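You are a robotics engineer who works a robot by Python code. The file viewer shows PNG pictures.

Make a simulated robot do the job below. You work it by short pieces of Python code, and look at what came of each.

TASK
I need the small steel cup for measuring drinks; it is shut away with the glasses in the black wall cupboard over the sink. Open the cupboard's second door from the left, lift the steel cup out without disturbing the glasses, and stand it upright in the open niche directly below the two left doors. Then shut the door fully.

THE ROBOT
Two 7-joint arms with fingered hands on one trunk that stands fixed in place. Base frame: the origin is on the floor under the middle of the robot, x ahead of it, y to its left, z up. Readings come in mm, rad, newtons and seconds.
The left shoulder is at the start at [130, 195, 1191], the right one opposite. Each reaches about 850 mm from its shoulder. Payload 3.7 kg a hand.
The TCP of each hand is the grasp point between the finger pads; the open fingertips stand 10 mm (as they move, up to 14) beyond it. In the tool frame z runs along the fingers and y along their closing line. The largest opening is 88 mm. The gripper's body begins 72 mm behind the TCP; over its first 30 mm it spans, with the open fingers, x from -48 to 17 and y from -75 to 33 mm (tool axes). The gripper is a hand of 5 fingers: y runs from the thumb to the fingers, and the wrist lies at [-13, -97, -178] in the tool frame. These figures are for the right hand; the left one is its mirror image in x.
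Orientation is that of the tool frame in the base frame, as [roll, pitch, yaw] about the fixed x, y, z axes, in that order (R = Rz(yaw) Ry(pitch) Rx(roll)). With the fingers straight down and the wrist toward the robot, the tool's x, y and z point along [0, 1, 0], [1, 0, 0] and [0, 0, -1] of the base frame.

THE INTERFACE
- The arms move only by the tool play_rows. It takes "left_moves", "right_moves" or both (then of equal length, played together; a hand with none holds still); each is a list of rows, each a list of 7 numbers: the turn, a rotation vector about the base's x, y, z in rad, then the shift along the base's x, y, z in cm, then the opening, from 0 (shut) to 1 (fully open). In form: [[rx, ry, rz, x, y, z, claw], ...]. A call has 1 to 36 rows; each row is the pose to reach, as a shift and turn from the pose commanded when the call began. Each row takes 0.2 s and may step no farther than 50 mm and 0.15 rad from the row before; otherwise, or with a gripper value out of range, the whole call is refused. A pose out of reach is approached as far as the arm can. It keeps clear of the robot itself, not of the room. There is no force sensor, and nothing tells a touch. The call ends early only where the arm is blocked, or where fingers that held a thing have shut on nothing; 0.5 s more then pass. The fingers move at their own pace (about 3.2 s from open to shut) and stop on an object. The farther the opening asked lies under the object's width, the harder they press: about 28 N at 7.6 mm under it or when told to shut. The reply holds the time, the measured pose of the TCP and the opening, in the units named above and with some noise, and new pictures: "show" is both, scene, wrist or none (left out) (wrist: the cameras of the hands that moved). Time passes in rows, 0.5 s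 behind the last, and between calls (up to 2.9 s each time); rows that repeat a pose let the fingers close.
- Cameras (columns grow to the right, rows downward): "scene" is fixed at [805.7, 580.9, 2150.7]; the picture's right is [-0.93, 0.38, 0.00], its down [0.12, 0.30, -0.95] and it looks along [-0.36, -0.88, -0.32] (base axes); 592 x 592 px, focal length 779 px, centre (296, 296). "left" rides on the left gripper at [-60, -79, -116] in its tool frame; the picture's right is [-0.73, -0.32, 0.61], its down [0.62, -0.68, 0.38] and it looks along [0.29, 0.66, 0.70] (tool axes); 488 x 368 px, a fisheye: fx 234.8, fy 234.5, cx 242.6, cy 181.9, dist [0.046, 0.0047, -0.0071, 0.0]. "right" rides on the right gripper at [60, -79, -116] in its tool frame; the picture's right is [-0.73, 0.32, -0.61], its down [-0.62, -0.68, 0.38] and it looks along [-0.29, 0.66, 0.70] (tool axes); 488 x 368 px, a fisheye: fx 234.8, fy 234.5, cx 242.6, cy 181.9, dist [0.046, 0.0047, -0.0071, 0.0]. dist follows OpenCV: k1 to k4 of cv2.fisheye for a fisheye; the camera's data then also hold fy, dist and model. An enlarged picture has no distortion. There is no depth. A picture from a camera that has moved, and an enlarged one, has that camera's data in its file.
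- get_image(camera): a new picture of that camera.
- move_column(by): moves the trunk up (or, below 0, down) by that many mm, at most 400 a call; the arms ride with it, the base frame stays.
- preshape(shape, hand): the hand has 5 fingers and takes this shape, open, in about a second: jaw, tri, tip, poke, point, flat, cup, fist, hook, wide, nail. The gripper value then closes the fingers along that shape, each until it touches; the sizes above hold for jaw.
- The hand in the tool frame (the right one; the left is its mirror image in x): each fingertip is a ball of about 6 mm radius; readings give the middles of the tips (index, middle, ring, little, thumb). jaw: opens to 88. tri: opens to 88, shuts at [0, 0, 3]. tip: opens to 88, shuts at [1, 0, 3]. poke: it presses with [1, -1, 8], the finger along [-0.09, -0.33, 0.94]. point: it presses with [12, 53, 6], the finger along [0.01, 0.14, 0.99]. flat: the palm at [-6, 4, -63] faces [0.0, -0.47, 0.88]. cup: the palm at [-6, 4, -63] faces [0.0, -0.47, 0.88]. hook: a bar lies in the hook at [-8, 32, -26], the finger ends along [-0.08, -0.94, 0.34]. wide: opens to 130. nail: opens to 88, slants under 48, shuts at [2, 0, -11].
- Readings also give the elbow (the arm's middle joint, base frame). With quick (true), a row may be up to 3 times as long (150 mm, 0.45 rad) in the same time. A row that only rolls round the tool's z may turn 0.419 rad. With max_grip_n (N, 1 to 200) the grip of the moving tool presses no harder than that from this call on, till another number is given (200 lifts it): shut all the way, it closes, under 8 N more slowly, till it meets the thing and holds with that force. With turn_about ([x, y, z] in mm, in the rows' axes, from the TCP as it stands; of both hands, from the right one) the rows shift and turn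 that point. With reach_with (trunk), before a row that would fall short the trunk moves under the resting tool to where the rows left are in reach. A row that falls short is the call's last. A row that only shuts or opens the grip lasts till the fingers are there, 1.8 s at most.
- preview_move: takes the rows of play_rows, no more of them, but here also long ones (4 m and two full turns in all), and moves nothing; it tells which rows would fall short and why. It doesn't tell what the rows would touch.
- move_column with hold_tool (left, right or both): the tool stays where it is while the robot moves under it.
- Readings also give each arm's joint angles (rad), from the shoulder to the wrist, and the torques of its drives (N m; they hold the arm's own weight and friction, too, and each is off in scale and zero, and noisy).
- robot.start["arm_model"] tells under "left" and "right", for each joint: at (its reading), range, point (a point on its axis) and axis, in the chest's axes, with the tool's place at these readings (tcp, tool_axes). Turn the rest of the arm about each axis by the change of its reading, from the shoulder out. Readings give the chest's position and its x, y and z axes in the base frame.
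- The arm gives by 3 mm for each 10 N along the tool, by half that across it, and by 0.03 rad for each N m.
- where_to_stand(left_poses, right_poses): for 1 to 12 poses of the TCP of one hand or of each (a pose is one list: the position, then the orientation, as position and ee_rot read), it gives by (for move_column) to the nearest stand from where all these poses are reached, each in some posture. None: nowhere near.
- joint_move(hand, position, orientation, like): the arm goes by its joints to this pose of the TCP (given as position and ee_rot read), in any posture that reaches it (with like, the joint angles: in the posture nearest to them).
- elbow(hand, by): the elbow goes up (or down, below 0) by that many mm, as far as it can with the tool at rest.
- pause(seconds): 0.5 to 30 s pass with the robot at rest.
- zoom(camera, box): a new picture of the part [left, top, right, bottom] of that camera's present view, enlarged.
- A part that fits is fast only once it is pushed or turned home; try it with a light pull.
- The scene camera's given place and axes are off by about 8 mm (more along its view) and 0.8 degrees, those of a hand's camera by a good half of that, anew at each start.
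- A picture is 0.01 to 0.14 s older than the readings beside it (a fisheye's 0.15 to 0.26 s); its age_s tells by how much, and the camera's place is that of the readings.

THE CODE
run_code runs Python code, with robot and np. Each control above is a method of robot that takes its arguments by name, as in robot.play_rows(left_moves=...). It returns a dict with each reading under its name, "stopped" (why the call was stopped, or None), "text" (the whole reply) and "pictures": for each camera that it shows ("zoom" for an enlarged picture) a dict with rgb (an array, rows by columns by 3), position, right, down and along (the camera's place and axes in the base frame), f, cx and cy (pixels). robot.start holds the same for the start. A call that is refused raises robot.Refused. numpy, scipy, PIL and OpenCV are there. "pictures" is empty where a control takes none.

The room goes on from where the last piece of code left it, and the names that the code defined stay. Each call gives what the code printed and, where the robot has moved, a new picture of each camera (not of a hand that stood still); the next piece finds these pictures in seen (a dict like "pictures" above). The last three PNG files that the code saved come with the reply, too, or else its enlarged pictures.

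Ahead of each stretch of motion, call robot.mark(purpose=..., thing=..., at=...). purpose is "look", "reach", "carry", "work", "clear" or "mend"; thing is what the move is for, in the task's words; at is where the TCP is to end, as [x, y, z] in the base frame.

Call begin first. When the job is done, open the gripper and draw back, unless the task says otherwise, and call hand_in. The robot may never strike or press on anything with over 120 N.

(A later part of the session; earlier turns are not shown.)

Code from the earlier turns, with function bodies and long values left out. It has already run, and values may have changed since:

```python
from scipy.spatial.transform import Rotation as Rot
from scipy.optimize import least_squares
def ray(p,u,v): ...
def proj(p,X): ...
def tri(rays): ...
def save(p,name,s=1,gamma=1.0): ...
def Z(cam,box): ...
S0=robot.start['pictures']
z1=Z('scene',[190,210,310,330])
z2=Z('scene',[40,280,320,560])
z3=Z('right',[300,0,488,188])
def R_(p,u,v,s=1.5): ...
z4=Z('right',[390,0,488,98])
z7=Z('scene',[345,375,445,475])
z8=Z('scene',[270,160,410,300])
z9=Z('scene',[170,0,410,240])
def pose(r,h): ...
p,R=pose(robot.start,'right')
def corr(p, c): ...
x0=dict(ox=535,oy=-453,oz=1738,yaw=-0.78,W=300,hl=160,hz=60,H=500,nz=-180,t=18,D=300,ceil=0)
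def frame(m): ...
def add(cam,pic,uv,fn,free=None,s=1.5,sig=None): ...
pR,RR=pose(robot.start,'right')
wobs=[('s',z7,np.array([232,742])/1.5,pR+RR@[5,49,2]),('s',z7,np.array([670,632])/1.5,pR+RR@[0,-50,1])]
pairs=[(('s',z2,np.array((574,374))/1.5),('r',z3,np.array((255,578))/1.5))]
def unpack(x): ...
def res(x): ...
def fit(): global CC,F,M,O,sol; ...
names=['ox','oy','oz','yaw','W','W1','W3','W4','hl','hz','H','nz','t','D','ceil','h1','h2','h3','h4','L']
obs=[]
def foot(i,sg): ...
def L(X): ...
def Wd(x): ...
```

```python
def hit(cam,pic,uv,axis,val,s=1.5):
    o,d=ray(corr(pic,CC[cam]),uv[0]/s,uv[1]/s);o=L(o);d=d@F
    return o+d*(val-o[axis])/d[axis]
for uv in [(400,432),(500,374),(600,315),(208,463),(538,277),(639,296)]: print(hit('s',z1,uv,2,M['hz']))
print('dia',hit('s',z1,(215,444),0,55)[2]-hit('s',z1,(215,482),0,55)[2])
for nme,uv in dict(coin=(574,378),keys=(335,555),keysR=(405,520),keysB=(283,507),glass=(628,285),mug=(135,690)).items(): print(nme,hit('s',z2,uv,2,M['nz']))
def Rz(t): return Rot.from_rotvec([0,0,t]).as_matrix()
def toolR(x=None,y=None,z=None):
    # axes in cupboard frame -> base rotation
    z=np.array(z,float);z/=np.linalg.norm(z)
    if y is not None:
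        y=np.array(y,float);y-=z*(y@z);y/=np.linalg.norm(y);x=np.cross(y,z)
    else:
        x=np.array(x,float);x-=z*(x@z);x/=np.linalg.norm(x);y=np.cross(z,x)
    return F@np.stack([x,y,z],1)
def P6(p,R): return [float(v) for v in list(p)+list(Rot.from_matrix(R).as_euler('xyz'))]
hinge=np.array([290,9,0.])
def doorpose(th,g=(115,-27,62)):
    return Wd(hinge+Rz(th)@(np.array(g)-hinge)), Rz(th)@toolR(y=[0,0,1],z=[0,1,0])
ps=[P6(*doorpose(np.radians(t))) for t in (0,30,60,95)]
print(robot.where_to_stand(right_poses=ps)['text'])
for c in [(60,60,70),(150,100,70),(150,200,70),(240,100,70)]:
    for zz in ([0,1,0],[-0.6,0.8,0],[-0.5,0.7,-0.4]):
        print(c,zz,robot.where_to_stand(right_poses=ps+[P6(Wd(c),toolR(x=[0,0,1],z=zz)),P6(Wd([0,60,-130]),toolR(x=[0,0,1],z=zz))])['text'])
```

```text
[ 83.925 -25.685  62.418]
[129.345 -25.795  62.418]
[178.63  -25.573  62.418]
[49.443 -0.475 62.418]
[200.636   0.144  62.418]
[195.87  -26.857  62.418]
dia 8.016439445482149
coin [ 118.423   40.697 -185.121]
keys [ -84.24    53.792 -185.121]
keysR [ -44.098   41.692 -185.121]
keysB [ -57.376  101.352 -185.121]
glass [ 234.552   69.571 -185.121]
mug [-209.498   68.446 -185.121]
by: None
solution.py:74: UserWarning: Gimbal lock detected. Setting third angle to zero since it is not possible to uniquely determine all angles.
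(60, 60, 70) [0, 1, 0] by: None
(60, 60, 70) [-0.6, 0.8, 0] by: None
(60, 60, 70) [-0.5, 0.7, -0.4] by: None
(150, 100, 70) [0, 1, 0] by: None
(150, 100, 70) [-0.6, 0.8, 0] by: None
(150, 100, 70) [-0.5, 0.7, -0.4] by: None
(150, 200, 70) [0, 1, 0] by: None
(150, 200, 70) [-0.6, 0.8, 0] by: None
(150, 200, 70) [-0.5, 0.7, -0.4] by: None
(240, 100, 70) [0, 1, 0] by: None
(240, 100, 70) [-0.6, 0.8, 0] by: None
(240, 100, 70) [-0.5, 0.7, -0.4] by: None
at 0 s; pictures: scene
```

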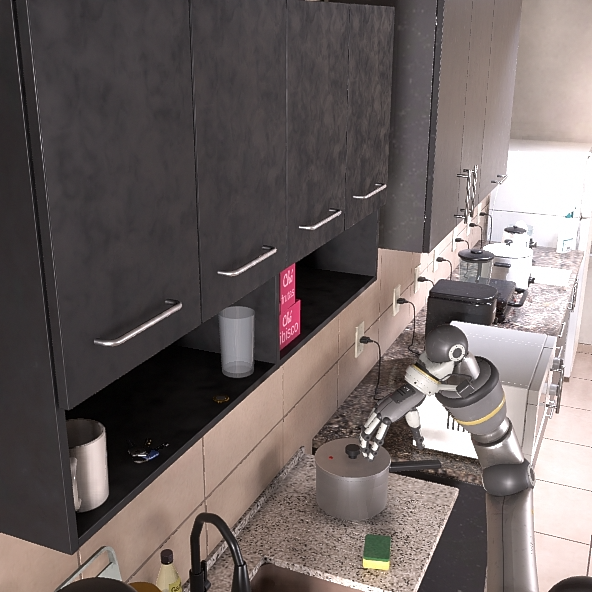

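```python
import warnings; warnings.filterwarnings('ignore')
for t in (0,15,30,45,60,75,90,95):
    print(t,P6(*doorpose(np.radians(t))),robot.where_to_stand(right_poses=[P6(*doorpose(np.radians(t)))])['text'])
AM=robot.start['arm_model']
def fk(h,q,cp,cA):
    m=AM[h];Rm=np.eye(3);t=np.zeros(3);pts=[]
    for i in range(7):
        p=np.array(m['point'][i]);ax=np.array(m['axis'][i]);ax=ax/np.linalg.norm(ax)
        pts.append(Rm@p+t)
        Ri=Rot.from_rotvec(ax*(q[i]-m['at'][i])).as_matrix()
        t=Rm@(p-Ri@p)+t;Rm=Rm@Ri
    A=np.array(cA).T
    return cp+A@(Rm@np.array(m['tcp'])+t), A@Rm@np.array(m['tool_axes']).T, cp+np.array(pts)@A.T
def chest(r): return np.array(r['chest position']),np.array(r['chest axes'])
def ik(h,p,R,q0,cp,cA,w=0.5):
    rg=np.array(AM[h]['range']);q0=np.clip(q0,rg[:,0]+1e-3,rg[:,1]-1e-3)
    def f(q):
        pp,RR,_=fk(h,q,cp,cA)
        return np.r_[pp-p,300*Rot.from_matrix(RR@R.T).as_rotvec(),w*(q-q0)]
    s=least_squares(f,q0,bounds=(rg[:,0],rg[:,1]));return s.x,np.linalg.norm(s.fun[:6])
st=robot.start
print(fk('right',st['right_joint angles'],*chest(st)))
q=np.array(st['right_joint angles'])
for t in (0,15,30,45,60,75,90,95):
    q,e=ik('right',*doorpose(np.radians(t)),q,*chest(st));print(t,q,round(e,1),L(fk('right',q,*chest(st))[2][[3,5,6]]).round())
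```

```text
0 [445.6679825655402, -516.8780718680526, 1804.0638481681142, 1.5707963267948966, 0.0, 0.7823842086394922] by: 200.0
15 [403.7647647460674, -496.3967697994068, 1804.0638481681142, 1.5707963267948966, 0.0, 1.0441835964386414] by: 100.0
30 [357.98841340575905, -487.45870199803295, 1804.0638481681142, 1.5707963267948966, 0.0, 1.305982984237791] by: 100.0
45 [311.4585112394599, -490.6729830137393, 1804.0638481681142, 1.5707963267948966, 0.0, 1.5677823720369406] by: 200.0
60 [267.3459941855042, -505.820564907156, 1804.0638481681142, 1.5707963267948966, 2.220446049250313e-16, 1.8295817598360897] by: 200.0
75 [228.65705738173767, -531.8691650048094, 1804.0638481681142, 1.5707963267948966, 0.0, 2.0913811476352393] by: 200.0
90 [198.02828793484605, -567.0436142573913, 1804.0638481681142, 1.5707963267948966, 0.0, 2.353180535434389] by: 200.0
95 [189.98940414717651, -580.3970569548804, 1804.0638481681142, 1.5707963267948968, 0.0, 2.4404469980341057] by: None
(array([ 216.584, -455.629, 1462.062]), array([[ 0.001,  1.   , -0.   ],
       [ 1.   , -0.001, -0.001],
       [-0.001, -0.   , -1.   ]]), array([[ 130.466, -125.4  , 1190.428],
       [ 130.466, -195.4  , 1190.428],
       [  80.843, -269.375, 1235.547],
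       [ -17.272, -439.115, 1364.824],
       [  14.687, -463.639, 1459.416],
       [ 119.714, -468.107, 1639.955],
       [ 152.8  , -468.168, 1596.014]]))
0 [ 0.395  2.476  0.53   1.048  0.788 -0.639  0.977] 0.0 [[ 254. -345. -279.]
 [ 128. -205.  -35.]
 [ 128. -161.   -2.]]
15 [ 0.532  2.374  0.602  1.123  1.131 -0.549  0.69 ] 0.0 [[ 295. -351. -303.]
 [ 189. -240.  -35.]
 [ 177. -197.   -2.]]
30 [ 0.553  2.253  0.829  1.081  1.562 -0.603  0.241] 0.0 [[ 315. -335. -328.]
 [ 256. -257.  -35.]
 [ 234. -219.   -2.]]
45 [ 0.499  2.202  1.082  0.911  1.934 -0.774 -0.118] 0.0 [[ 315. -323. -336.]
 [ 326. -257.  -35.]
 [ 295. -226.   -2.]]
60 [ 0.407  2.292  1.312  0.495  2.234 -1.064 -0.405] 0.0 [[ 292. -331. -311.]
 [ 394. -238.  -35.]
 [ 356. -217.   -2.]]
75 [ 0.374  2.353  1.522  0.187  2.312 -1.297 -0.484] 29.0 [[ 281. -342. -297.]
 [ 437. -217.  -62.]
 [ 396. -205.  -26.]]
90 [ 0.361  2.276  1.653  0.187  2.384 -1.379 -0.397] 68.1 [[ 294. -328. -314.]
 [ 461. -190.  -95.]
 [ 422. -187.  -57.]]
95 [ 0.348  2.252  1.7    0.187  2.411 -1.399 -0.362] 81.5 [[ 296. -322. -320.]
 [ 466. -179. -106.]
 [ 427. -179.  -67.]]
at 0 s; pictures: scene
```

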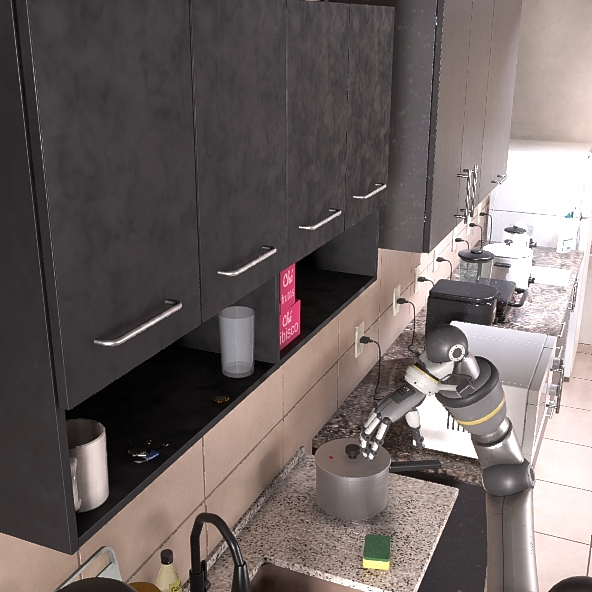

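```python
for zz in ([0,1,0],[-0.6,0.8,0]):
  for a in (60,150):
    print(zz,a,[(n,robot.where_to_stand(right_poses=[P6(Wd([a,n,70]),toolR(x=[0,0,1],z=zz))])['by']) for n in (-60,0,40,80,120,160,200)])
  print('niche',[(n,robot.where_to_stand(right_poses=[P6(Wd([20,n,-130]),toolR(x=[0,0,1],z=zz))])['by']) for n in (40,80,120,160,200,240)])
print('left',robot.where_to_stand(left_poses=[P6(*doorpose(0))])['by'])
```

```text
[0, 1, 0] 60 [(-60, 200.0), (0, 200.0), (40, 200.0), (80, None), (120, None), (160, None), (200, None)]
[0, 1, 0] 150 [(-60, 200.0), (0, 200.0), (40, 200.0), (80, 200.0), (120, None), (160, None), (200, None)]
niche [(40, 200.0), (80, 200.0), (120, 200.0), (160, 200.0), (200, None), (240, None)]
[-0.6, 0.8, 0] 60 [(-60, 200.0), (0, 200.0), (40, 200.0), (80, 200.0), (120, None), (160, None), (200, None)]
[-0.6, 0.8, 0] 150 [(-60, 200.0), (0, 200.0), (40, 200.0), (80, 200.0), (120, 200.0), (160, None), (200, None)]
niche [(40, 100.0), (80, 100.0), (120, 200.0), (160, 200.0), (200, 200.0), (240, None)]
left None
at 0 s; pictures: scene
```

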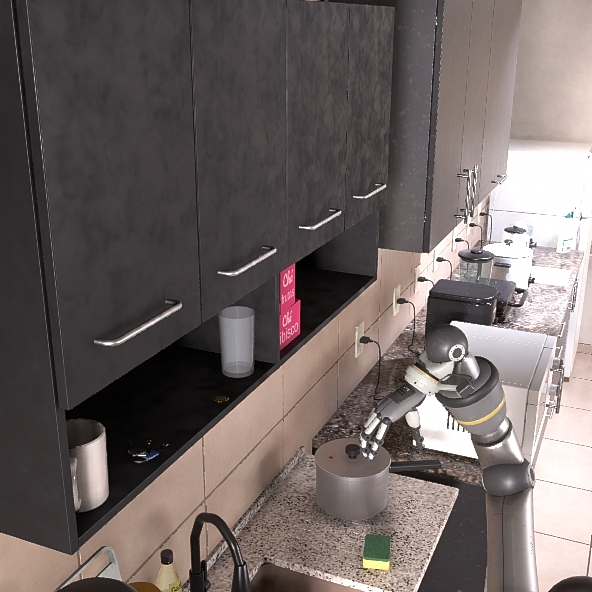

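```python
robot.mark(purpose='reach',thing="handle of the cupboard's second door from the left",at=[float(v) for v in doorpose(0)[0]])
r=robot.move_column(by=200);print(r['text'])
```

```text
clock: 3.0
left_position: [509.0, 194.3, 1729.5]
left_ee_rot: [3.137, -0.001, 1.572]
left_grip_width: 87.6
left_shape: jaw
left_fingertips: [[-5.0, 49.0, 1.6], [8.7, 49.6, 2.7], [22.5, 49.7, -0.1], [35.9, 48.5, -16.3], [0.6, -49.9, 0.8]]
left_joint angles: [2.4, 0.298, -1.117, 0.644, 1.253, -2.005, 0.312]
left_joint torques: [14.05, -1.0, 2.18, 0.49, -0.3, 0.5, -0.13]
left_elbow: [264.9, 267.8, 1644.0]
right_position: [215.7, -455.5, 1661.0]
right_ee_rot: [-3.141, 0.003, 1.571]
right_grip_width: 87.5
right_shape: jaw
right_fingertips: [[5.1, 48.9, 2.5], [-9.1, 50.3, 2.6], [-22.1, 49.8, 0.6], [-35.4, 48.9, -16.0], [-0.1, -50.2, 0.9]]
right_joint angles: [0.597, 2.157, 0.391, 1.415, 2.136, -1.927, 0.082]
right_joint torques: [-0.82, 10.33, 2.58, -1.61, -0.04, 0.6, 0.05]
right_elbow: [-32.7, -466.4, 1570.9]
trunk travel left (down, up): [-411.0, 5.0]
chest position: [30.7, -1.1, 1395.1]
chest axes: [[1.0, 0.0, -0.0041], [0.0, 1.0, 0.0003], [0.0041, -0.0003, 1.0]]
at 3 s; pictures: scene, right, left
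```

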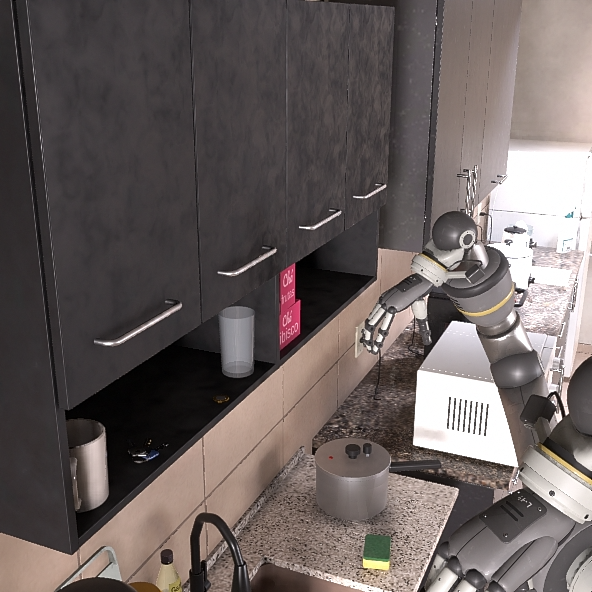

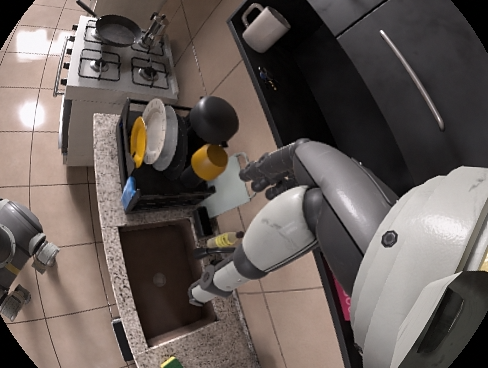

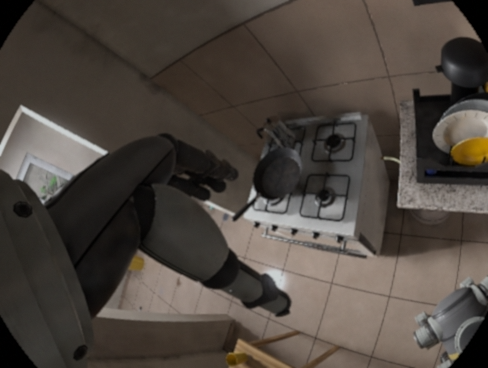

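```python
r1=r;S1=dict(seen)
y1=Z('right',[325,5,465,145]); y2=Z('right',[215,0,335,120]); y3=Z('scene',[350,265,450,365])
save(y1,'a.png',2,0.6);save(y2,'b.png',2,0.6);save(y3,'c.png',1.5,0.8)
print(proj(corr(y1,CC['r']),Wd([[0,0,0],[M['h2']-M['hl']/2,0,M['hz']],[M['h2']+M['hl']/2,0,M['hz']],[M['W'],0,0]]))*2)
p,R=pose(r1,'right');print(proj(corr(y3,CC['s']),p+np.array([[5,49,2],[0,-50,1]])@R.T)*1.5)
```

```text
[[ 147.932  699.202]
 [ 294.44   665.875]
 [ 449.819  904.493]
 [ 383.229 1139.423]]
[[228.737 752.009]
 [692.928 661.921]]
at 3 s; pictures: a.png, b.png, c.png
```

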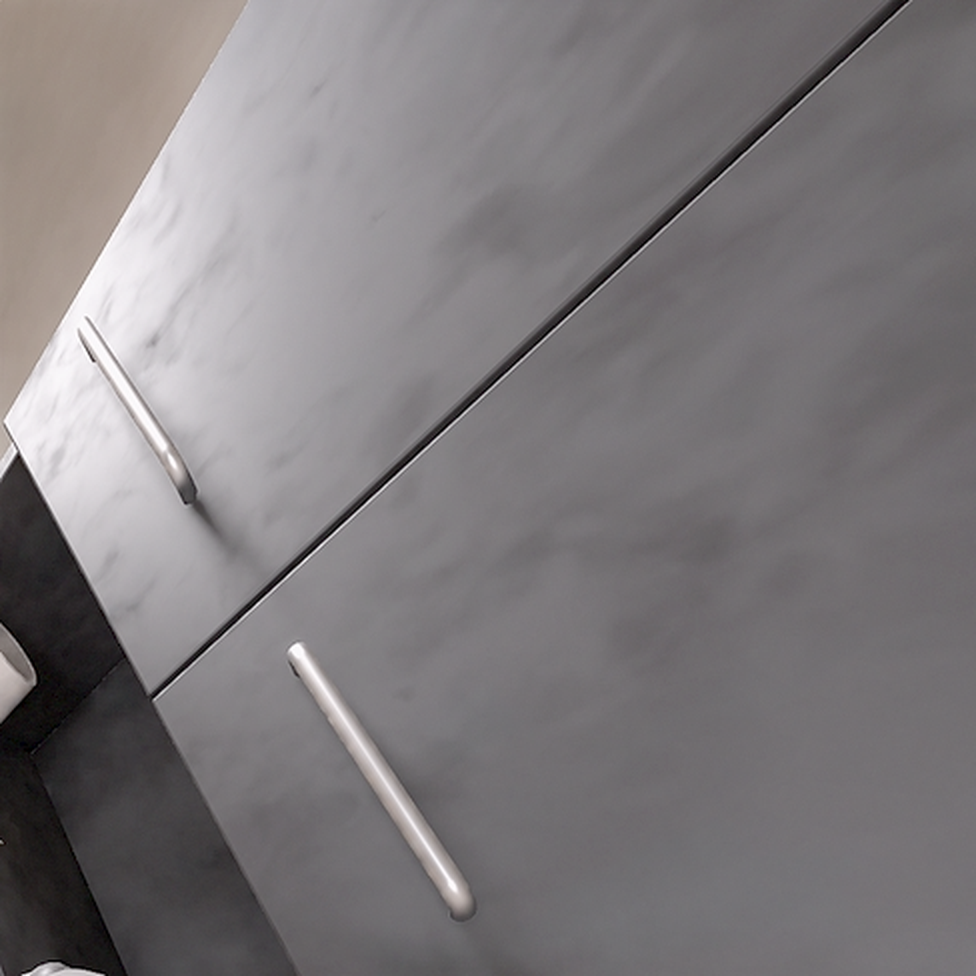

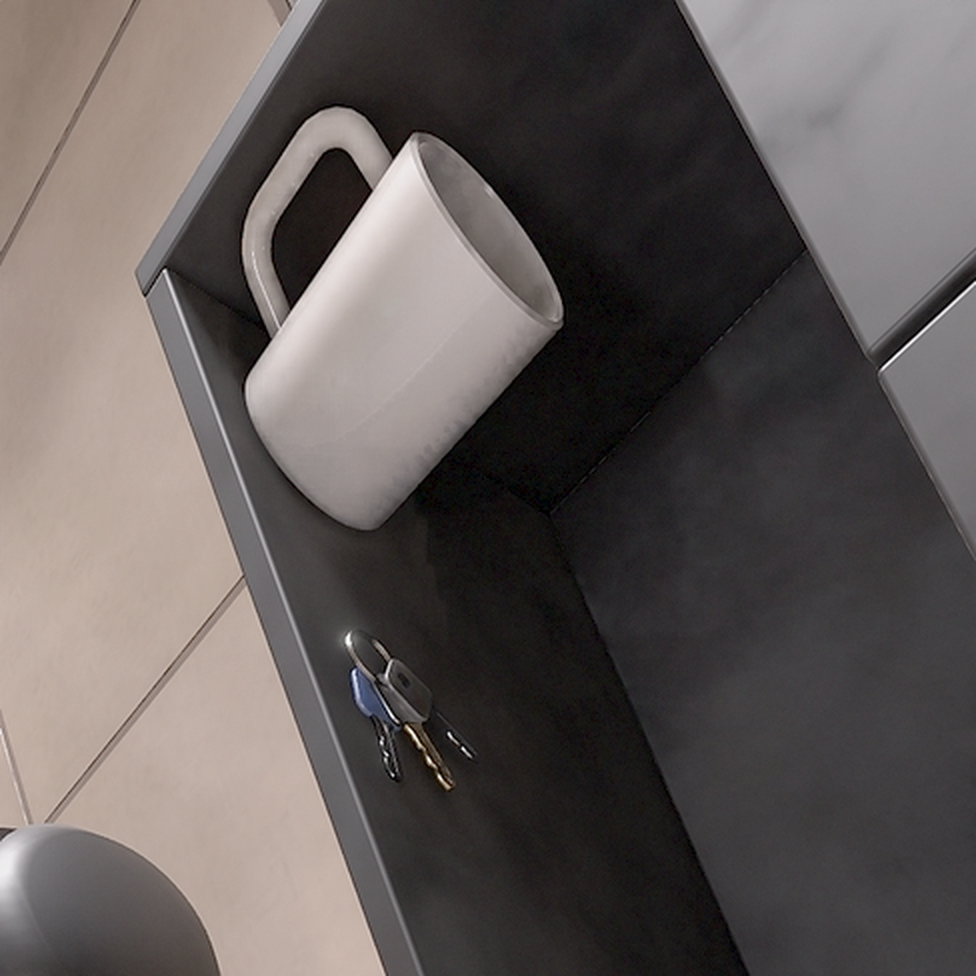

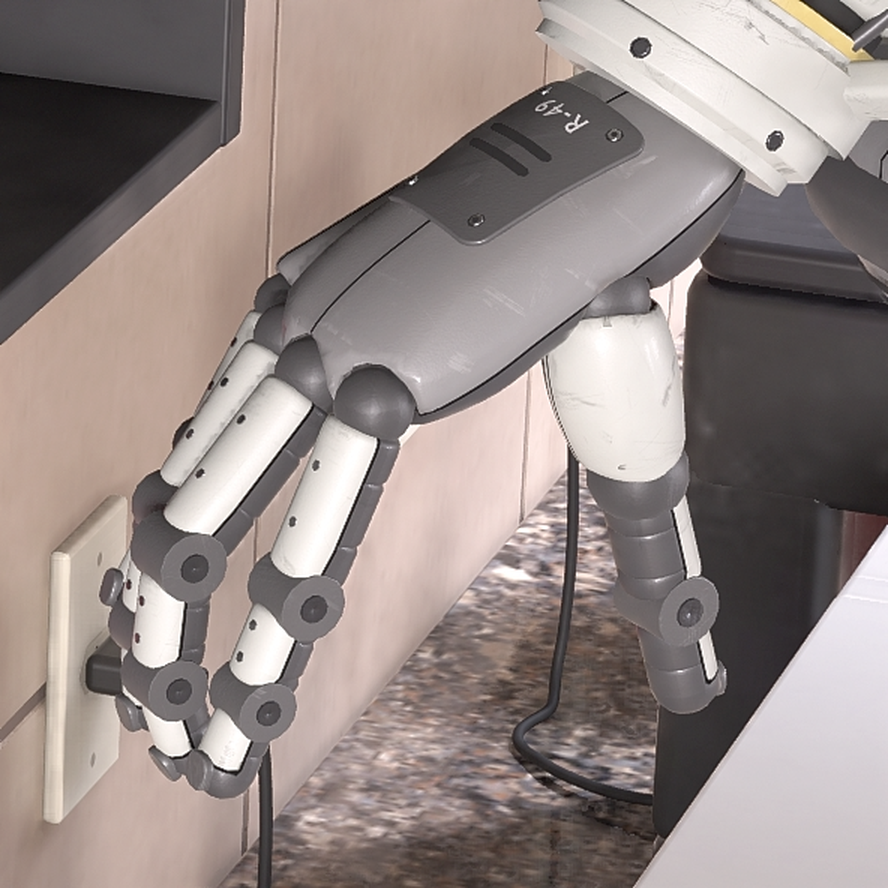

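```python
names.append('so');x0['so']=-26
bar=lambda m:[120,m['so'],m['hz']]
for uv in [(400,432),(600,315)]: add('s',z1,uv,bar,0)
for uv in [(318,687),(440,873)]: add('r',y1,uv,bar,0,s=2)
add('r',y1,(152,696),lambda m:[0,0,0],s=2);add('r',y1,(903,0),lambda m:[0,0,300],2,s=2,sig=2);add('r',y1,(5,422),lambda m:[-m['W1']+2,0,0],s=2);add('r',y1,(299,975),lambda m:[200,0,0],0,s=2)
add('r',y2,(135,273),lambda m:[m['L'],m['t'],m['nz']-15],s=2);add('r',y2,(167,269),lambda m:[m['L']+15,m['t'],m['nz']],s=2);add('r',y2,(551,514),lambda m:[m['L']+15,m['D'],m['nz']],s=2);add('r',y2,(421,975),lambda m:[0,m['t'],m['nz']],0,s=2)
p,R=pose(r1,'right')
wobs+=[('s',y3,np.array([222,767])/1.5,p+R@[5,49,2]),('s',y3,np.array([686,682])/1.5,p+R@[0,-50,1])]
fit()
cp,cA=chest(r1)
print('shoulder',L(fk('right',r1['right_joint angles'],cp,cA)[2]).round())
print('left',L(fk('left',r1['left_joint angles'],cp,cA)[2]).round())
q=np.array(r1['right_joint angles'])
for t in (0,15,30,45,60,75,90,95):
    q,e=ik('right',*doorpose(np.radians(t)),q,cp,cA);print(t,q,round(e,1),L(fk('right',q,cp,cA)[2][[3,5,6]]).round().tolist())
```

```text
{'ox': (548.036, 1.828), 'oy': (-455.008, 3.249), 'oz': (1744.992, 1.687), 'yaw': (-0.789, 0.004), 'W': (296.083, 2.424), 'W1': (298.874, 1.591), 'W3': (297.712, 3.003), 'W4': (293.299, 3.576), 'hl': (151.015, 1.359), 'hz': (62.646, 0.478), 'H': (449.436, 2.239), 'nz': (-186.529, 0.79), 't': (17.239, 0.736), 'D': (278.96, 1.912), 'ceil': (-1.259, 1.176), 'h1': (-166.616, 1.295), 'h2': (126.242, 1.609), 'h3': (428.945, 3.423), 'h4': (721.213, 6.001), 'L': (-298.043, 1.457), 'so': (-25.732, 0.995)}
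{'s': array([-0.006, -0.012, -0.008, -4.258, -4.514, -2.372]), 'r': array([-0.006,  0.004, -0.006,  6.396,  1.293, -9.413]), 'l': array([0., 0., 0., 0., 0., 0.])}
0.6278697366361344 2.757369708021826
shoulder [[ 121. -584. -350.]
 [ 171. -534. -350.]
 [ 251. -497. -304.]
 [ 422. -402. -174.]
 [ 406. -360.  -81.]
 [ 315. -293.   95.]
 [ 292. -270.   51.]]
left [[ -55. -761. -350.]
 [-104. -811. -350.]
 [-171. -786. -280.]
 [-305. -713. -101.]
 [-344. -671.  -16.]
 [-367. -566.  163.]
 [-391. -542.  119.]]
0 [ 0.063  1.998  0.59   1.745  0.115 -1.033  1.326] 0.0 [[368.0, -313.0, -196.0], [128.0, -205.0, -35.0], [128.0, -161.0, -2.0]]
15 [ 0.271  1.807  0.62   1.858  0.33  -0.837  1.113] 0.0 [[397.0, -308.0, -252.0], [189.0, -240.0, -35.0], [177.0, -197.0, -2.0]]
30 [ 0.425  1.629  0.714  1.873  0.768 -0.712  0.719] 0.0 [[401.0, -296.0, -305.0], [256.0, -257.0, -35.0], [234.0, -219.0, -2.0]]
45 [ 0.523  1.524  0.818  1.79   1.318 -0.719  0.285] 0.0 [[395.0, -287.0, -334.0], [326.0, -257.0, -35.0], [295.0, -226.0, -2.0]]
60 [ 0.614  1.498  0.858  1.614  1.814 -0.83  -0.05 ] 0.0 [[394.0, -285.0, -340.0], [394.0, -238.0, -35.0], [356.0, -217.0, -2.0]]
75 [ 0.635  1.552  0.857  1.347  2.26  -0.992 -0.298] 0.0 [[401.0, -293.0, -325.0], [455.0, -203.0, -35.0], [412.0, -192.0, -2.0]]
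90 [ 0.459  1.696  0.886  0.956  2.738 -1.238 -0.509] 0.0 [[409.0, -310.0, -284.0], [504.0, -153.0, -35.0], [460.0, -153.0, -2.0]]
95 [ 0.26   1.762  1.029  0.769  2.862 -1.371 -0.545] 0.0 [[403.0, -311.0, -261.0], [517.0, -134.0, -35.0], [473.0, -138.0, -2.0]]
at 3 s; pictures: none, as the robot has not moved
```

```python
from scipy.spatial.transform import Slerp
from scipy.interpolate import PchipInterpolator, CubicSpline
CMD=dict(p=pose(r1,'right')[0],R=pose(r1,'right')[1],g=1.0);LAST=r1
def torows(tr):
    return [[float(v) for v in list(Rot.from_matrix(R@CMD['R'].T).as_rotvec())+list((p-CMD['p'])/10)+[min(1,max(0,g))]] for p,R,g in tr]
def path(wps,step=30,turn=0.11,ease=True,start=None):
    # smooth path through waypoints (p,R,g), from the commanded pose
    W=[start or (CMD['p'],CMD['R'],CMD['g'])]+list(wps)
    d=[max(np.linalg.norm(b[0]-a[0])/step,Rot.from_matrix(b[1]@a[1].T).magnitude()/turn,abs(b[2]-a[2])/0.0625,1e-3) for a,b in zip(W[:-1],W[1:])]
    s=np.r_[0,np.cumsum(d)]
    Pp=PchipInterpolator(s,np.array([L(w[0]) for w in W]));Gp=PchipInterpolator(s,[w[2] for w in W]);Sl=Slerp(s,Rot.from_matrix([w[1] for w in W]))
    n=int(np.ceil(s[-1]))+(2 if ease else 0)
    v=np.ones(n)
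    if ease and n>=4: v[[0,-1]]=0.35;v[[1,-2]]=0.75
    u=np.clip(np.cumsum(v)/v.sum()*s[-1],0,s[-1])
    return [(Wd(Pp(t)),Sl(t).as_matrix(),float(Gp(t))) for t in u]
def prev(tr): print(robot.preview_move(right_moves=torows(tr))['text'])
def report(r):
    p,R=pose(r,'right')
    print('stopped',r['stopped'],'| tcp',L(p).round(1),'cmd',L(CMD['p']).round(1),'roterr',(Rot.from_matrix(R@CMD['R'].T).as_rotvec()@F).round(3),'w',r['right_grip_width'])
    print(' q',r['right_joint angles'],'tau',r['right_joint torques'],'elbow',L(r['right_elbow']).round(),'chest',r['chest position']);print(' tips',r['right_fingertips'])
def play(tr,**kw):
    global LAST
    r=robot.play_rows(right_moves=torows(tr),**kw)
    CMD.update(p=tr[-1][0].copy(),R=tr[-1][1].copy(),g=tr[-1][2]);LAST=r;report(r)
    extra=[l for l in r['text'].split('\n') if not l.startswith(('left_','right_','chest','trunk','clock'))]
    if extra: print(extra)
    return r
def simq(tr,q=None,show=True):
    q=np.array(LAST['right_joint angles'] if q is None else q);cp,cA=chest(LAST);out=[]
    for i,(p,R,g) in enumerate(tr):
        q,e=ik('right',p,R,q,cp,cA);out.append(q)
        if show: print(i,L(p).round(),q.round(2),round(e,1),L(fk('right',q,cp,cA)[2][[3,5]]).round().tolist())
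    return out
hinge=np.array([291,9,0.])
R0=Rz(np.radians(-6))@toolR(y=[0,0,1],z=[0,1,0])
tr=path([(Wd([98,-75,62.6]),R0,0.42)])
qs=simq(tr);prev(tr)
arc=[(Wd(hinge+Rz(np.radians(t))@(np.array([98,-20,62.6])-hinge)),Rz(np.radians(t))@R0,0.42) for t in range(0,97,8)]
prev(tr+arc);_=simq(arc,qs[-1])
```

```text
0 [ 233. -230.  -81.] [ 0.6   2.16  0.39  1.43  2.12 -1.9   0.09] 0.0 [[422.0, -402.0, -174.0], [312.0, -297.0, 94.0]]
1 [ 227. -223.  -74.] [ 0.61  2.16  0.4   1.46  2.07 -1.84  0.11] 0.0 [[423.0, -404.0, -174.0], [307.0, -304.0, 94.0]]
2 [ 218. -213.  -65.] [ 0.62  2.16  0.41  1.49  2.01 -1.75  0.14] 0.0 [[425.0, -405.0, -175.0], [300.0, -313.0, 92.0]]
3 [ 210. -203.  -56.] [ 0.63  2.16  0.41  1.54  1.94 -1.67  0.18] 0.0 [[426.0, -406.0, -177.0], [292.0, -321.0, 88.0]]
4 [ 201. -194.  -47.] [ 0.64  2.15  0.41  1.59  1.86 -1.59  0.22] 0.0 [[428.0, -406.0, -179.0], [283.0, -327.0, 82.0]]
5 [ 193. -184.  -38.] [ 0.65  2.15  0.4   1.64  1.78 -1.51  0.28] 0.0 [[429.0, -406.0, -181.0], [272.0, -332.0, 75.0]]
6 [ 184. -174.  -29.] [ 0.65  2.14  0.4   1.69  1.68 -1.43  0.34] 0.0 [[429.0, -405.0, -182.0], [261.0, -336.0, 67.0]]
7 [ 176. -164.  -20.] [ 0.65  2.14  0.39  1.74  1.58 -1.36  0.42] 0.0 [[429.0, -403.0, -183.0], [248.0, -337.0, 58.0]]
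8 [ 167. -154.  -11.] [ 0.64  2.13  0.38  1.79  1.46 -1.29  0.5 ] 0.0 [[428.0, -401.0, -183.0], [234.0, -337.0, 48.0]]
9 [ 159. -145.   -2.] [ 0.63  2.13  0.37  1.83  1.33 -1.23  0.6 ] 0.0 [[426.0, -398.0, -183.0], [219.0, -334.0, 37.0]]
10 [ 150. -135.    7.] [ 0.6   2.13  0.36  1.87  1.18 -1.19  0.71] 0.0 [[423.0, -395.0, -181.0], [203.0, -330.0, 26.0]]
11 [ 142. -125.   16.] [ 0.56  2.13  0.36  1.9   1.03 -1.16  0.82] 0.0 [[418.0, -389.0, -178.0], [186.0, -323.0, 15.0]]
12 [ 133. -115.   25.] [ 0.5   2.13  0.37  1.92  0.86 -1.15  0.94] 0.0 [[411.0, -383.0, -174.0], [169.0, -314.0, 4.0]]
13 [ 124. -105.   35.] [ 0.44  2.13  0.38  1.93  0.69 -1.15  1.07] 0.0 [[403.0, -376.0, -169.0], [151.0, -302.0, -6.0]]
14 [116. -96.  44.] [ 0.36  2.14  0.39  1.92  0.52 -1.17  1.19] 0.0 [[392.0, -368.0, -163.0], [132.0, -289.0, -16.0]]
15 [107. -86.  53.] [ 0.28  2.16  0.4   1.9   0.36 -1.21  1.3 ] 0.0 [[379.0, -360.0, -155.0], [113.0, -273.0, -25.0]]
16 [101. -78.  59.] [ 0.21  2.18  0.41  1.88  0.25 -1.24  1.39] 0.0 [[368.0, -354.0, -149.0], [99.0, -260.0, -32.0]]
17 [ 98. -75.  63.] [ 0.18  2.19  0.42  1.87  0.2  -1.26  1.42] 0.0 [[362.0, -352.0, -146.0], [92.0, -253.0, -34.0]]
every row is in reach
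right fingertips at the last pose, as now bent (base frame): [[431.0, -469.0, 1858.0], [421.0, -478.0, 1859.0], [408.0, -485.0, 1859.0], [388.0, -481.0, 1857.0], [427.0, -471.0, 1759.0]]
every row is in reach
right fingertips at the last pose, as now bent (base frame): [[178.0, -561.0, 1858.0], [189.0, -571.0, 1859.0], [197.0, -583.0, 1859.0], [194.0, -603.0, 1857.0], [181.0, -565.0, 1759.0]]
0 [ 98. -20.  63.] [ 0.06  2.19  0.42  1.7   0.13 -1.14  1.5 ] 0.0 [[345.0, -335.0, -146.0], [92.0, -198.0, -34.0]]
1 [104. -47.  63.] [ 0.2   2.09  0.41  1.8   0.17 -1.04  1.45] 0.0 [[374.0, -339.0, -171.0], [123.0, -224.0, -34.0]]
2 [113. -72.  63.] [ 0.35  1.99  0.38  1.87  0.24 -0.92  1.37] 0.0 [[398.0, -339.0, -202.0], [157.0, -245.0, -34.0]]
3 [126. -96.  63.] [ 0.53  1.89  0.33  1.92  0.38 -0.81  1.23] 0.0 [[415.0, -336.0, -236.0], [194.0, -261.0, -34.0]]
4 [ 143. -118.   63.] [ 0.75  1.79  0.25  1.93  0.59 -0.71  1.03] 0.0 [[422.0, -329.0, -271.0], [232.0, -272.0, -34.0]]
5 [ 162. -137.   63.] [ 0.91  1.63  0.29  1.91  0.9  -0.73  0.67] 0.0 [[407.0, -301.0, -311.0], [272.0, -278.0, -34.0]]
6 [ 183. -154.   63.] [ 0.97  1.5   0.41  1.86  1.17 -0.8   0.39] 0.0 [[388.0, -281.0, -333.0], [312.0, -278.0, -34.0]]
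7 [ 207. -167.   63.] [ 1.02  1.45  0.48  1.79  1.41 -0.87  0.2 ] 0.0 [[378.0, -272.0, -342.0], [352.0, -272.0, -34.0]]
8 [ 232. -177.   63.] [ 1.08  1.43  0.51  1.68  1.64 -0.94  0.06] 0.0 [[375.0, -270.0, -343.0], [390.0, -261.0, -34.0]]
9 [ 259. -184.   63.] [ 1.13  1.45  0.5   1.55  1.86 -1.01 -0.06] 0.0 [[379.0, -273.0, -338.0], [427.0, -244.0, -34.0]]
10 [ 286. -186.   63.] [ 1.17  1.5   0.45  1.39  2.12 -1.06 -0.19] 0.0 [[392.0, -284.0, -329.0], [460.0, -223.0, -34.0]]
11 [ 313. -185.   63.] [ 1.04  1.62  0.43  1.2   2.47 -1.11 -0.36] 0.0 [[412.0, -306.0, -312.0], [491.0, -197.0, -34.0]]
12 [ 340. -180.   63.] [ 0.79  1.74  0.5   0.96  2.83 -1.24 -0.52] 0.0 [[422.0, -325.0, -282.0], [518.0, -167.0, -34.0]]
at 3 s; pictures: scene
```

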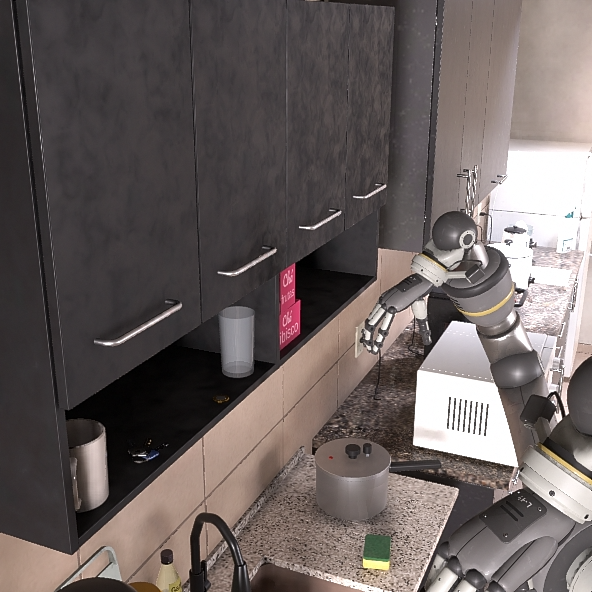

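```python
R0=Rz(np.radians(-4))@toolR(y=[0,0,1],z=[0,1,0])
robot.mark(purpose='reach',thing="handle of the cupboard's second door from the left",at=Wd([98,-20,62.6]).tolist())
r2=play(path([(Wd([98,-65,62.6]),R0,0.42)],turn=0.125))
w1=Z('scene',[200,215,320,335]); w2=Z('right',[130,110,330,310])
save(w1,'a.png',1.5,0.7);save(w2,'b.png',2,0.7)
```

```text
stopped None | tcp [ 97.4 -67.   65.8] cmd [ 98.  -65.   62.6] roterr [0.005 0.001 0.008] w 37.8
 q [0.213, 2.225, 0.333, 1.838, 0.208, -1.178, 1.513] tau [5.65, 9.13, 3.94, -3.93, -0.72, 0.16, 0.09] elbow [ 363. -362. -139.] chest [30.6, 0.9, 1394.8]
 tips [[5.2, 24.0, 3.6], [-8.9, 25.4, 3.1], [-22.9, 25.4, 0.0], [-36.2, 27.0, -10.2], [-0.4, -25.5, 1.7]]
["right joints allow a turn about the tool's z of: [1.92, -0.873]"]
at 7 s; pictures: scene, right, a.png, b.png
```

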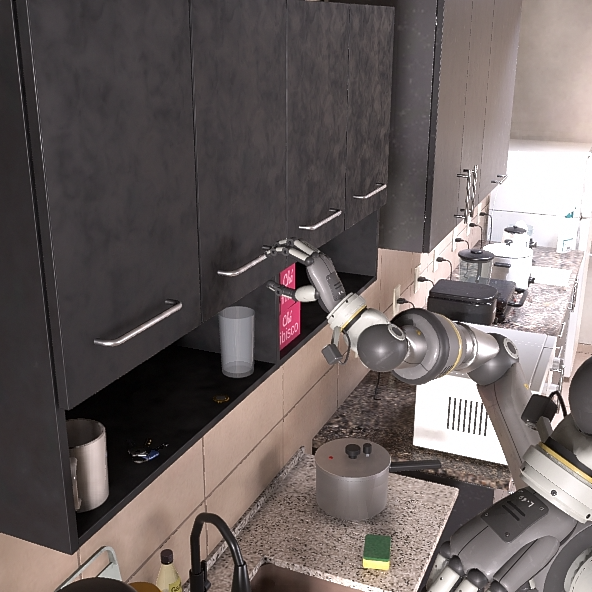

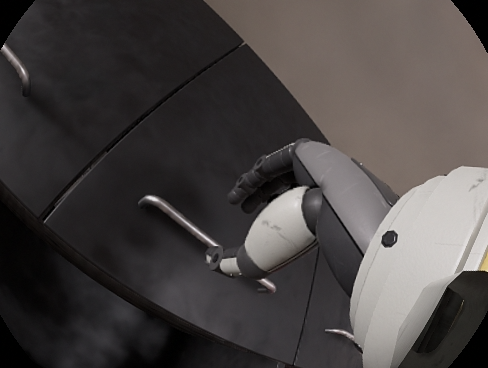

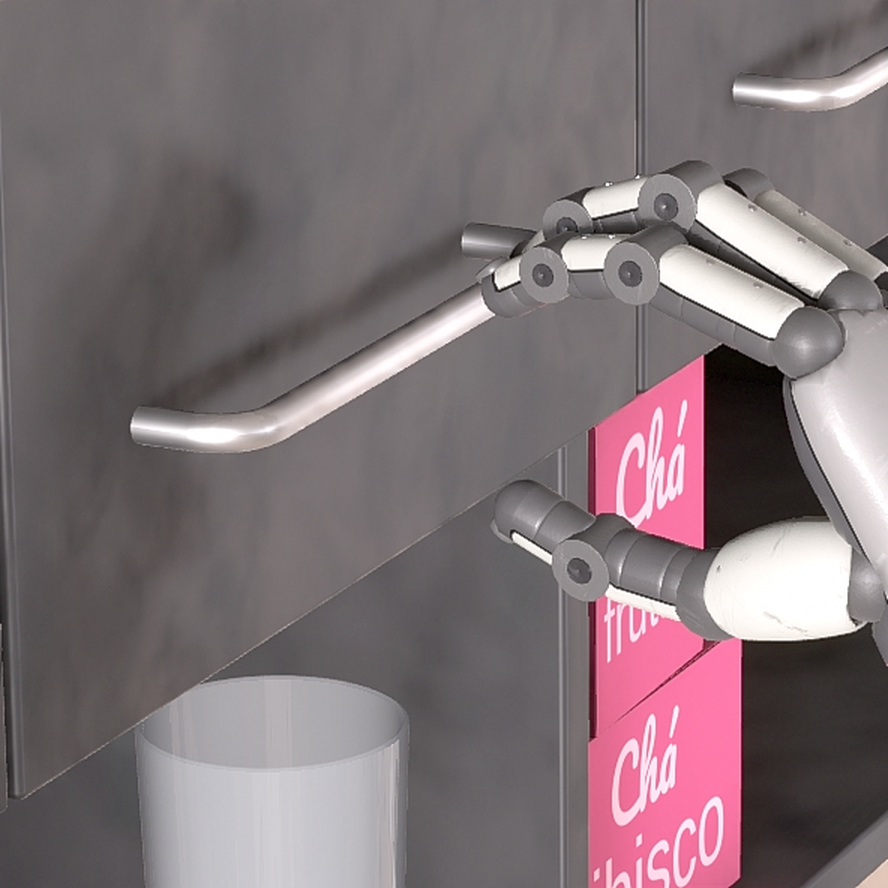

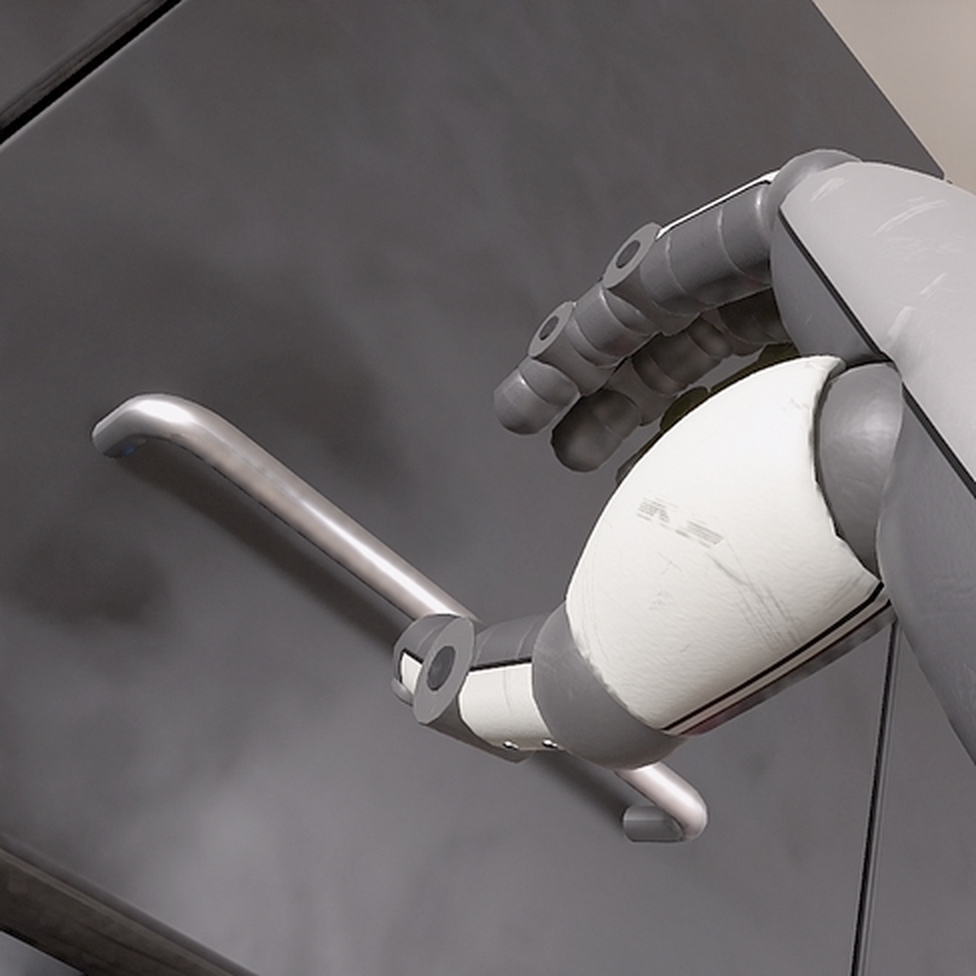

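```python
S2=dict(seen)
p,R=pose(r2,'right')
print('pred tips in hand cam',proj(corr(w2,CC['r']),p+np.array(r2['right_fingertips'])@R.T)*2)
print('pred tips in scene',proj(corr(w1,CC['s']),p+np.array(r2['right_fingertips'])@R.T)*1.5)
print('bar',hit('r',w2,(300,510),2,M['hz'],2),hit('r',w2,(660,785),2,M['hz'],2))
for uv in [(230,448),(420,600),(660,785)]: add('r',w2,uv,bar,0,s=2,sig=0.8)
add('r',w2,(170,0),lambda m:[0,0,300],2,s=2);add('r',w2,(0,132),lambda m:[0,0,300],2,s=2);add('r',w2,(862,975),lambda m:[m['W'],0,300],2,s=2,sig=2)
add('r',w2,(813,0),lambda m:[100,0,m['H']],0,s=2);add('r',w2,(0,836),lambda m:[100,0,0],0,s=2);add('r',w2,(255,975),lambda m:[100,0,0],0,s=2)
ti=np.array([5.1,24.3,3.4]);tm=np.array([-9,25.2,3.1]);tt=np.array([-0.2,-25.4,1.9])
wobs+=[('s',w1,np.array([510,291])/1.5,p+R@ti),('s',w1,np.array([523,508])/1.5,p+R@tt),('r',w2,np.array([527,402])/2,p+R@ti),('r',w2,np.array([583,440])/2,p+R@tm),('r',w2,np.array([527,402])/2,p+R@ti)]
fit();print(L(p))
for e in [hit('r',w2,(110,437),1,0,2),hit('r',w2,(632,822),1,0,2)]: print(e)
```

```text
pred tips in hand cam [[521.021 386.979]
 [581.029 427.384]
 [644.904 467.237]
 [734.493 487.381]
 [438.961 646.778]]
pred tips in scene [[506.23  278.592]
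 [542.194 255.471]
 [588.375 241.147]
 [662.577 224.882]
 [528.401 505.607]]
bar [ 80.134 -28.221  62.646] [181.177 -28.373  62.646]
{'ox': (549.736, 0.863), 'oy': (-449.213, 1.154), 'oz': (1746.959, 0.646), 'yaw': (-0.785, 0.003), 'W': (298.068, 2.06), 'W1': (299.323, 1.44), 'W3': (299.685, 2.788), 'W4': (296.164, 3.329), 'hl': (151.789, 1.267), 'hz': (62.682, 0.424), 'H': (451.031, 1.856), 'nz': (-186.844, 0.713), 't': (17.621, 0.717), 'D': (278.833, 1.784), 'ceil': (-1.004, 1.11), 'h1': (-166.977, 1.227), 'h2': (126.963, 1.429), 'h3': (431.557, 2.921), 'h4': (726.401, 5.185), 'L': (-297.823, 1.244), 'so': (-25.613, 0.865)}
{'s': array([-0.004, -0.014, -0.009, -0.959, -2.589, -8.274]), 'r': array([ -0.002,   0.003,  -0.012,   5.58 ,  -0.346, -10.723]), 'l': array([0., 0., 0., 0., 0., 0.])}
0.6915892884400783 3.067682634855412
[102.365 -64.586  63.841]
[51.814  0.    62.516]
[204.105   0.     63.75 ]
at 7 s; pictures: none, as the robot has not moved
```

```python
rs=[robot.get_image(camera='right') for i in range(5)]
if 'right_position' in rs[0]:
    pp=np.mean([pose(x,'right')[0] for x in rs+[r2]],0);print([x['right_position'] for x in rs])
else: pp=pose(r2,'right')[0]
CMD['p']=pp
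G0=np.array([102,-20.5,62.7])
tr=path([(Wd(G0),R0,0.33)],step=15)
play(tr)
r3=play([(Wd(G0),R0,0.0)],max_grip_n=28)
w1=Z('scene',[200,215,320,335]); w2=Z('right',[130,110,330,310])
save(w1,'a.png',1.5,0.7);save(w2,'b.png',2,0.7)
```

```text
stopped None | tcp [100.9 -18.1  60.9] cmd [102.  -20.5  62.7] roterr [0.005 0.001 0.006] w 29.0
 q [0.108, 2.213, 0.346, 1.71, 0.14, -1.094, 1.566] tau [6.78, 10.05, 4.32, -3.53, -0.7, 0.1, 0.11] elbow [ 350. -346. -143.] chest [30.6, 0.7, 1394.8]
 tips [[5.6, 20.4, 2.9], [-8.6, 21.3, 3.2], [-23.5, 20.5, 0.0], [-36.2, 22.7, -10.1], [0.2, -19.9, 3.7]]
["right joints allow a turn about the tool's z of: [2.269, -1.047]"]
stopped None | tcp [102.5 -18.8  61. ] cmd [102.  -20.5  62.7] roterr [ 0.006 -0.008 -0.007] w 0.0
 q [0.106, 2.22, 0.342, 1.707, 0.14, -1.103, 1.559] tau [5.92, 10.1, 4.18, -2.97, -0.13, 0.38, 0.48] elbow [ 352. -346. -143.] chest [30.8, 0.6, 1394.8]
 tips [[6.8, 5.4, 2.6], [-7.3, 5.1, 3.1], [-23.2, 9.0, -0.5], [-35.4, 3.6, -9.8], [1.1, -2.9, 1.7]]
["right joints allow a turn about the tool's z of: [2.269, -1.047]"]
at 10 s; pictures: scene, right, a.png, b.png
```

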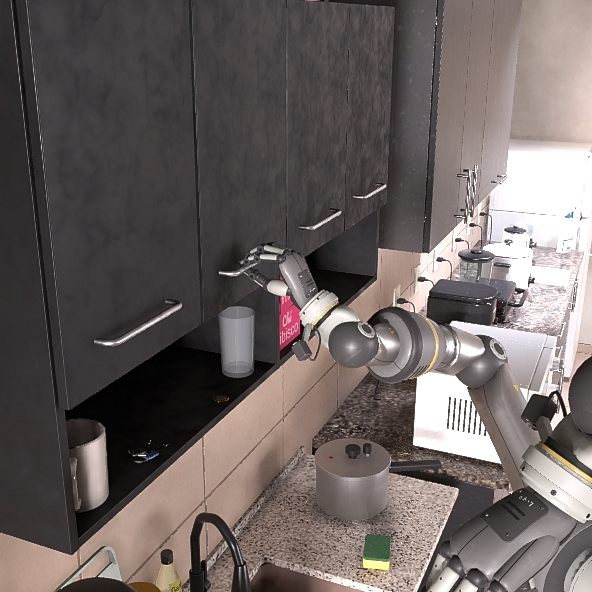

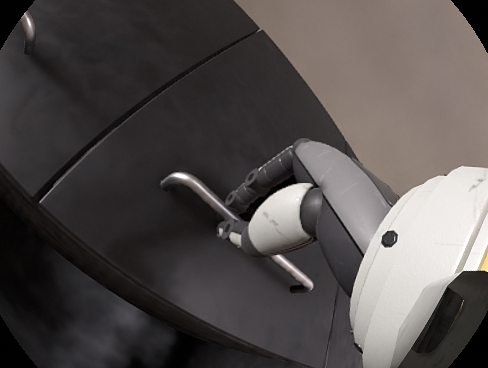

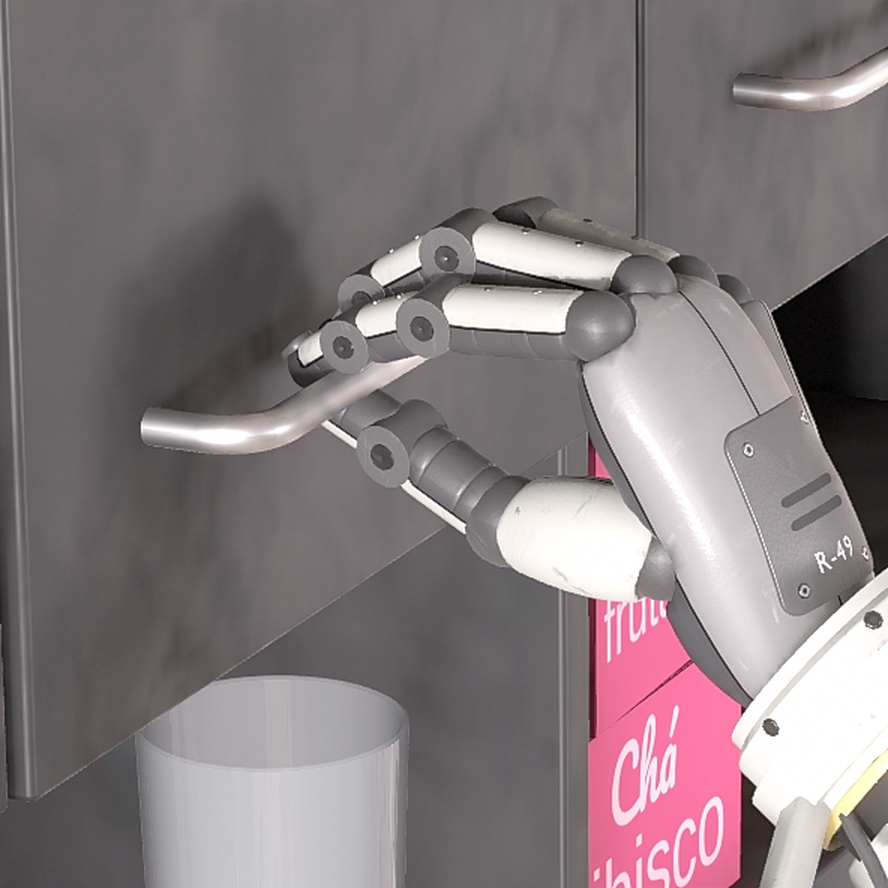

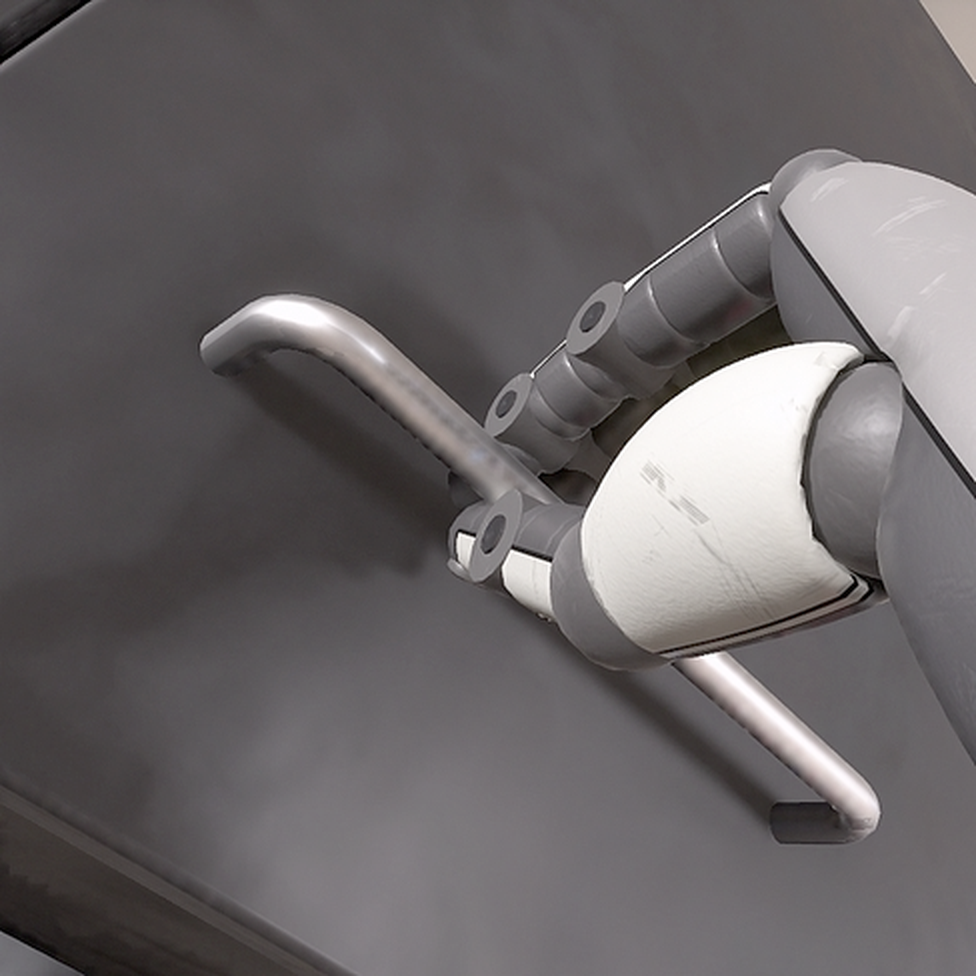

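```python
hinge=np.array([291,9,0.])
def dp(t,g=0.0,G=None):
    t=np.radians(t);G=G0 if G is None else np.array(G,float)
    return (Wd(hinge+Rz(t)@(G-hinge)),Rz(t)@R0,g)
robot.mark(purpose='work',thing="the cupboard's second door from the left",at=dp(92)[0].tolist())
r4=play([dp(t) for t in (1.5,4,8,13,18,23,28,33,38,42,45)])
w1=Z('scene',[190,130,390,330]); w2=Z('right',[30,0,330,300]);w3=Z('scene',[180,0,480,300])
save(w1,'a.png',1.5,0.6);save(w2,'b.png',2,0.6);save(w3,'c.png',1.5,0.6)
```

```text
stopped None | tcp [ 173.7 -150.1   62.2] cmd [ 178.2 -145.5   62.7] roterr [ 0.012 -0.004 -0.005] w 0.0
 q [1.093, 2.094, -0.248, 1.874, 0.866, -0.209, 1.166] tau [-0.96, 5.44, 2.14, -5.94, 0.03, -0.53, 0.4] elbow [ 467. -417. -253.] chest [30.5, 0.5, 1394.2]
 tips [[5.2, 3.6, 2.6], [-7.8, 4.2, 3.0], [-23.2, 9.0, -0.5], [-35.0, 2.3, -11.2], [1.1, -2.9, 1.7]]
["right joints allow a turn about the tool's z of: [2.793, -6.283]"]
at 13 s; pictures: scene, right, a.png, b.png, c.png
```

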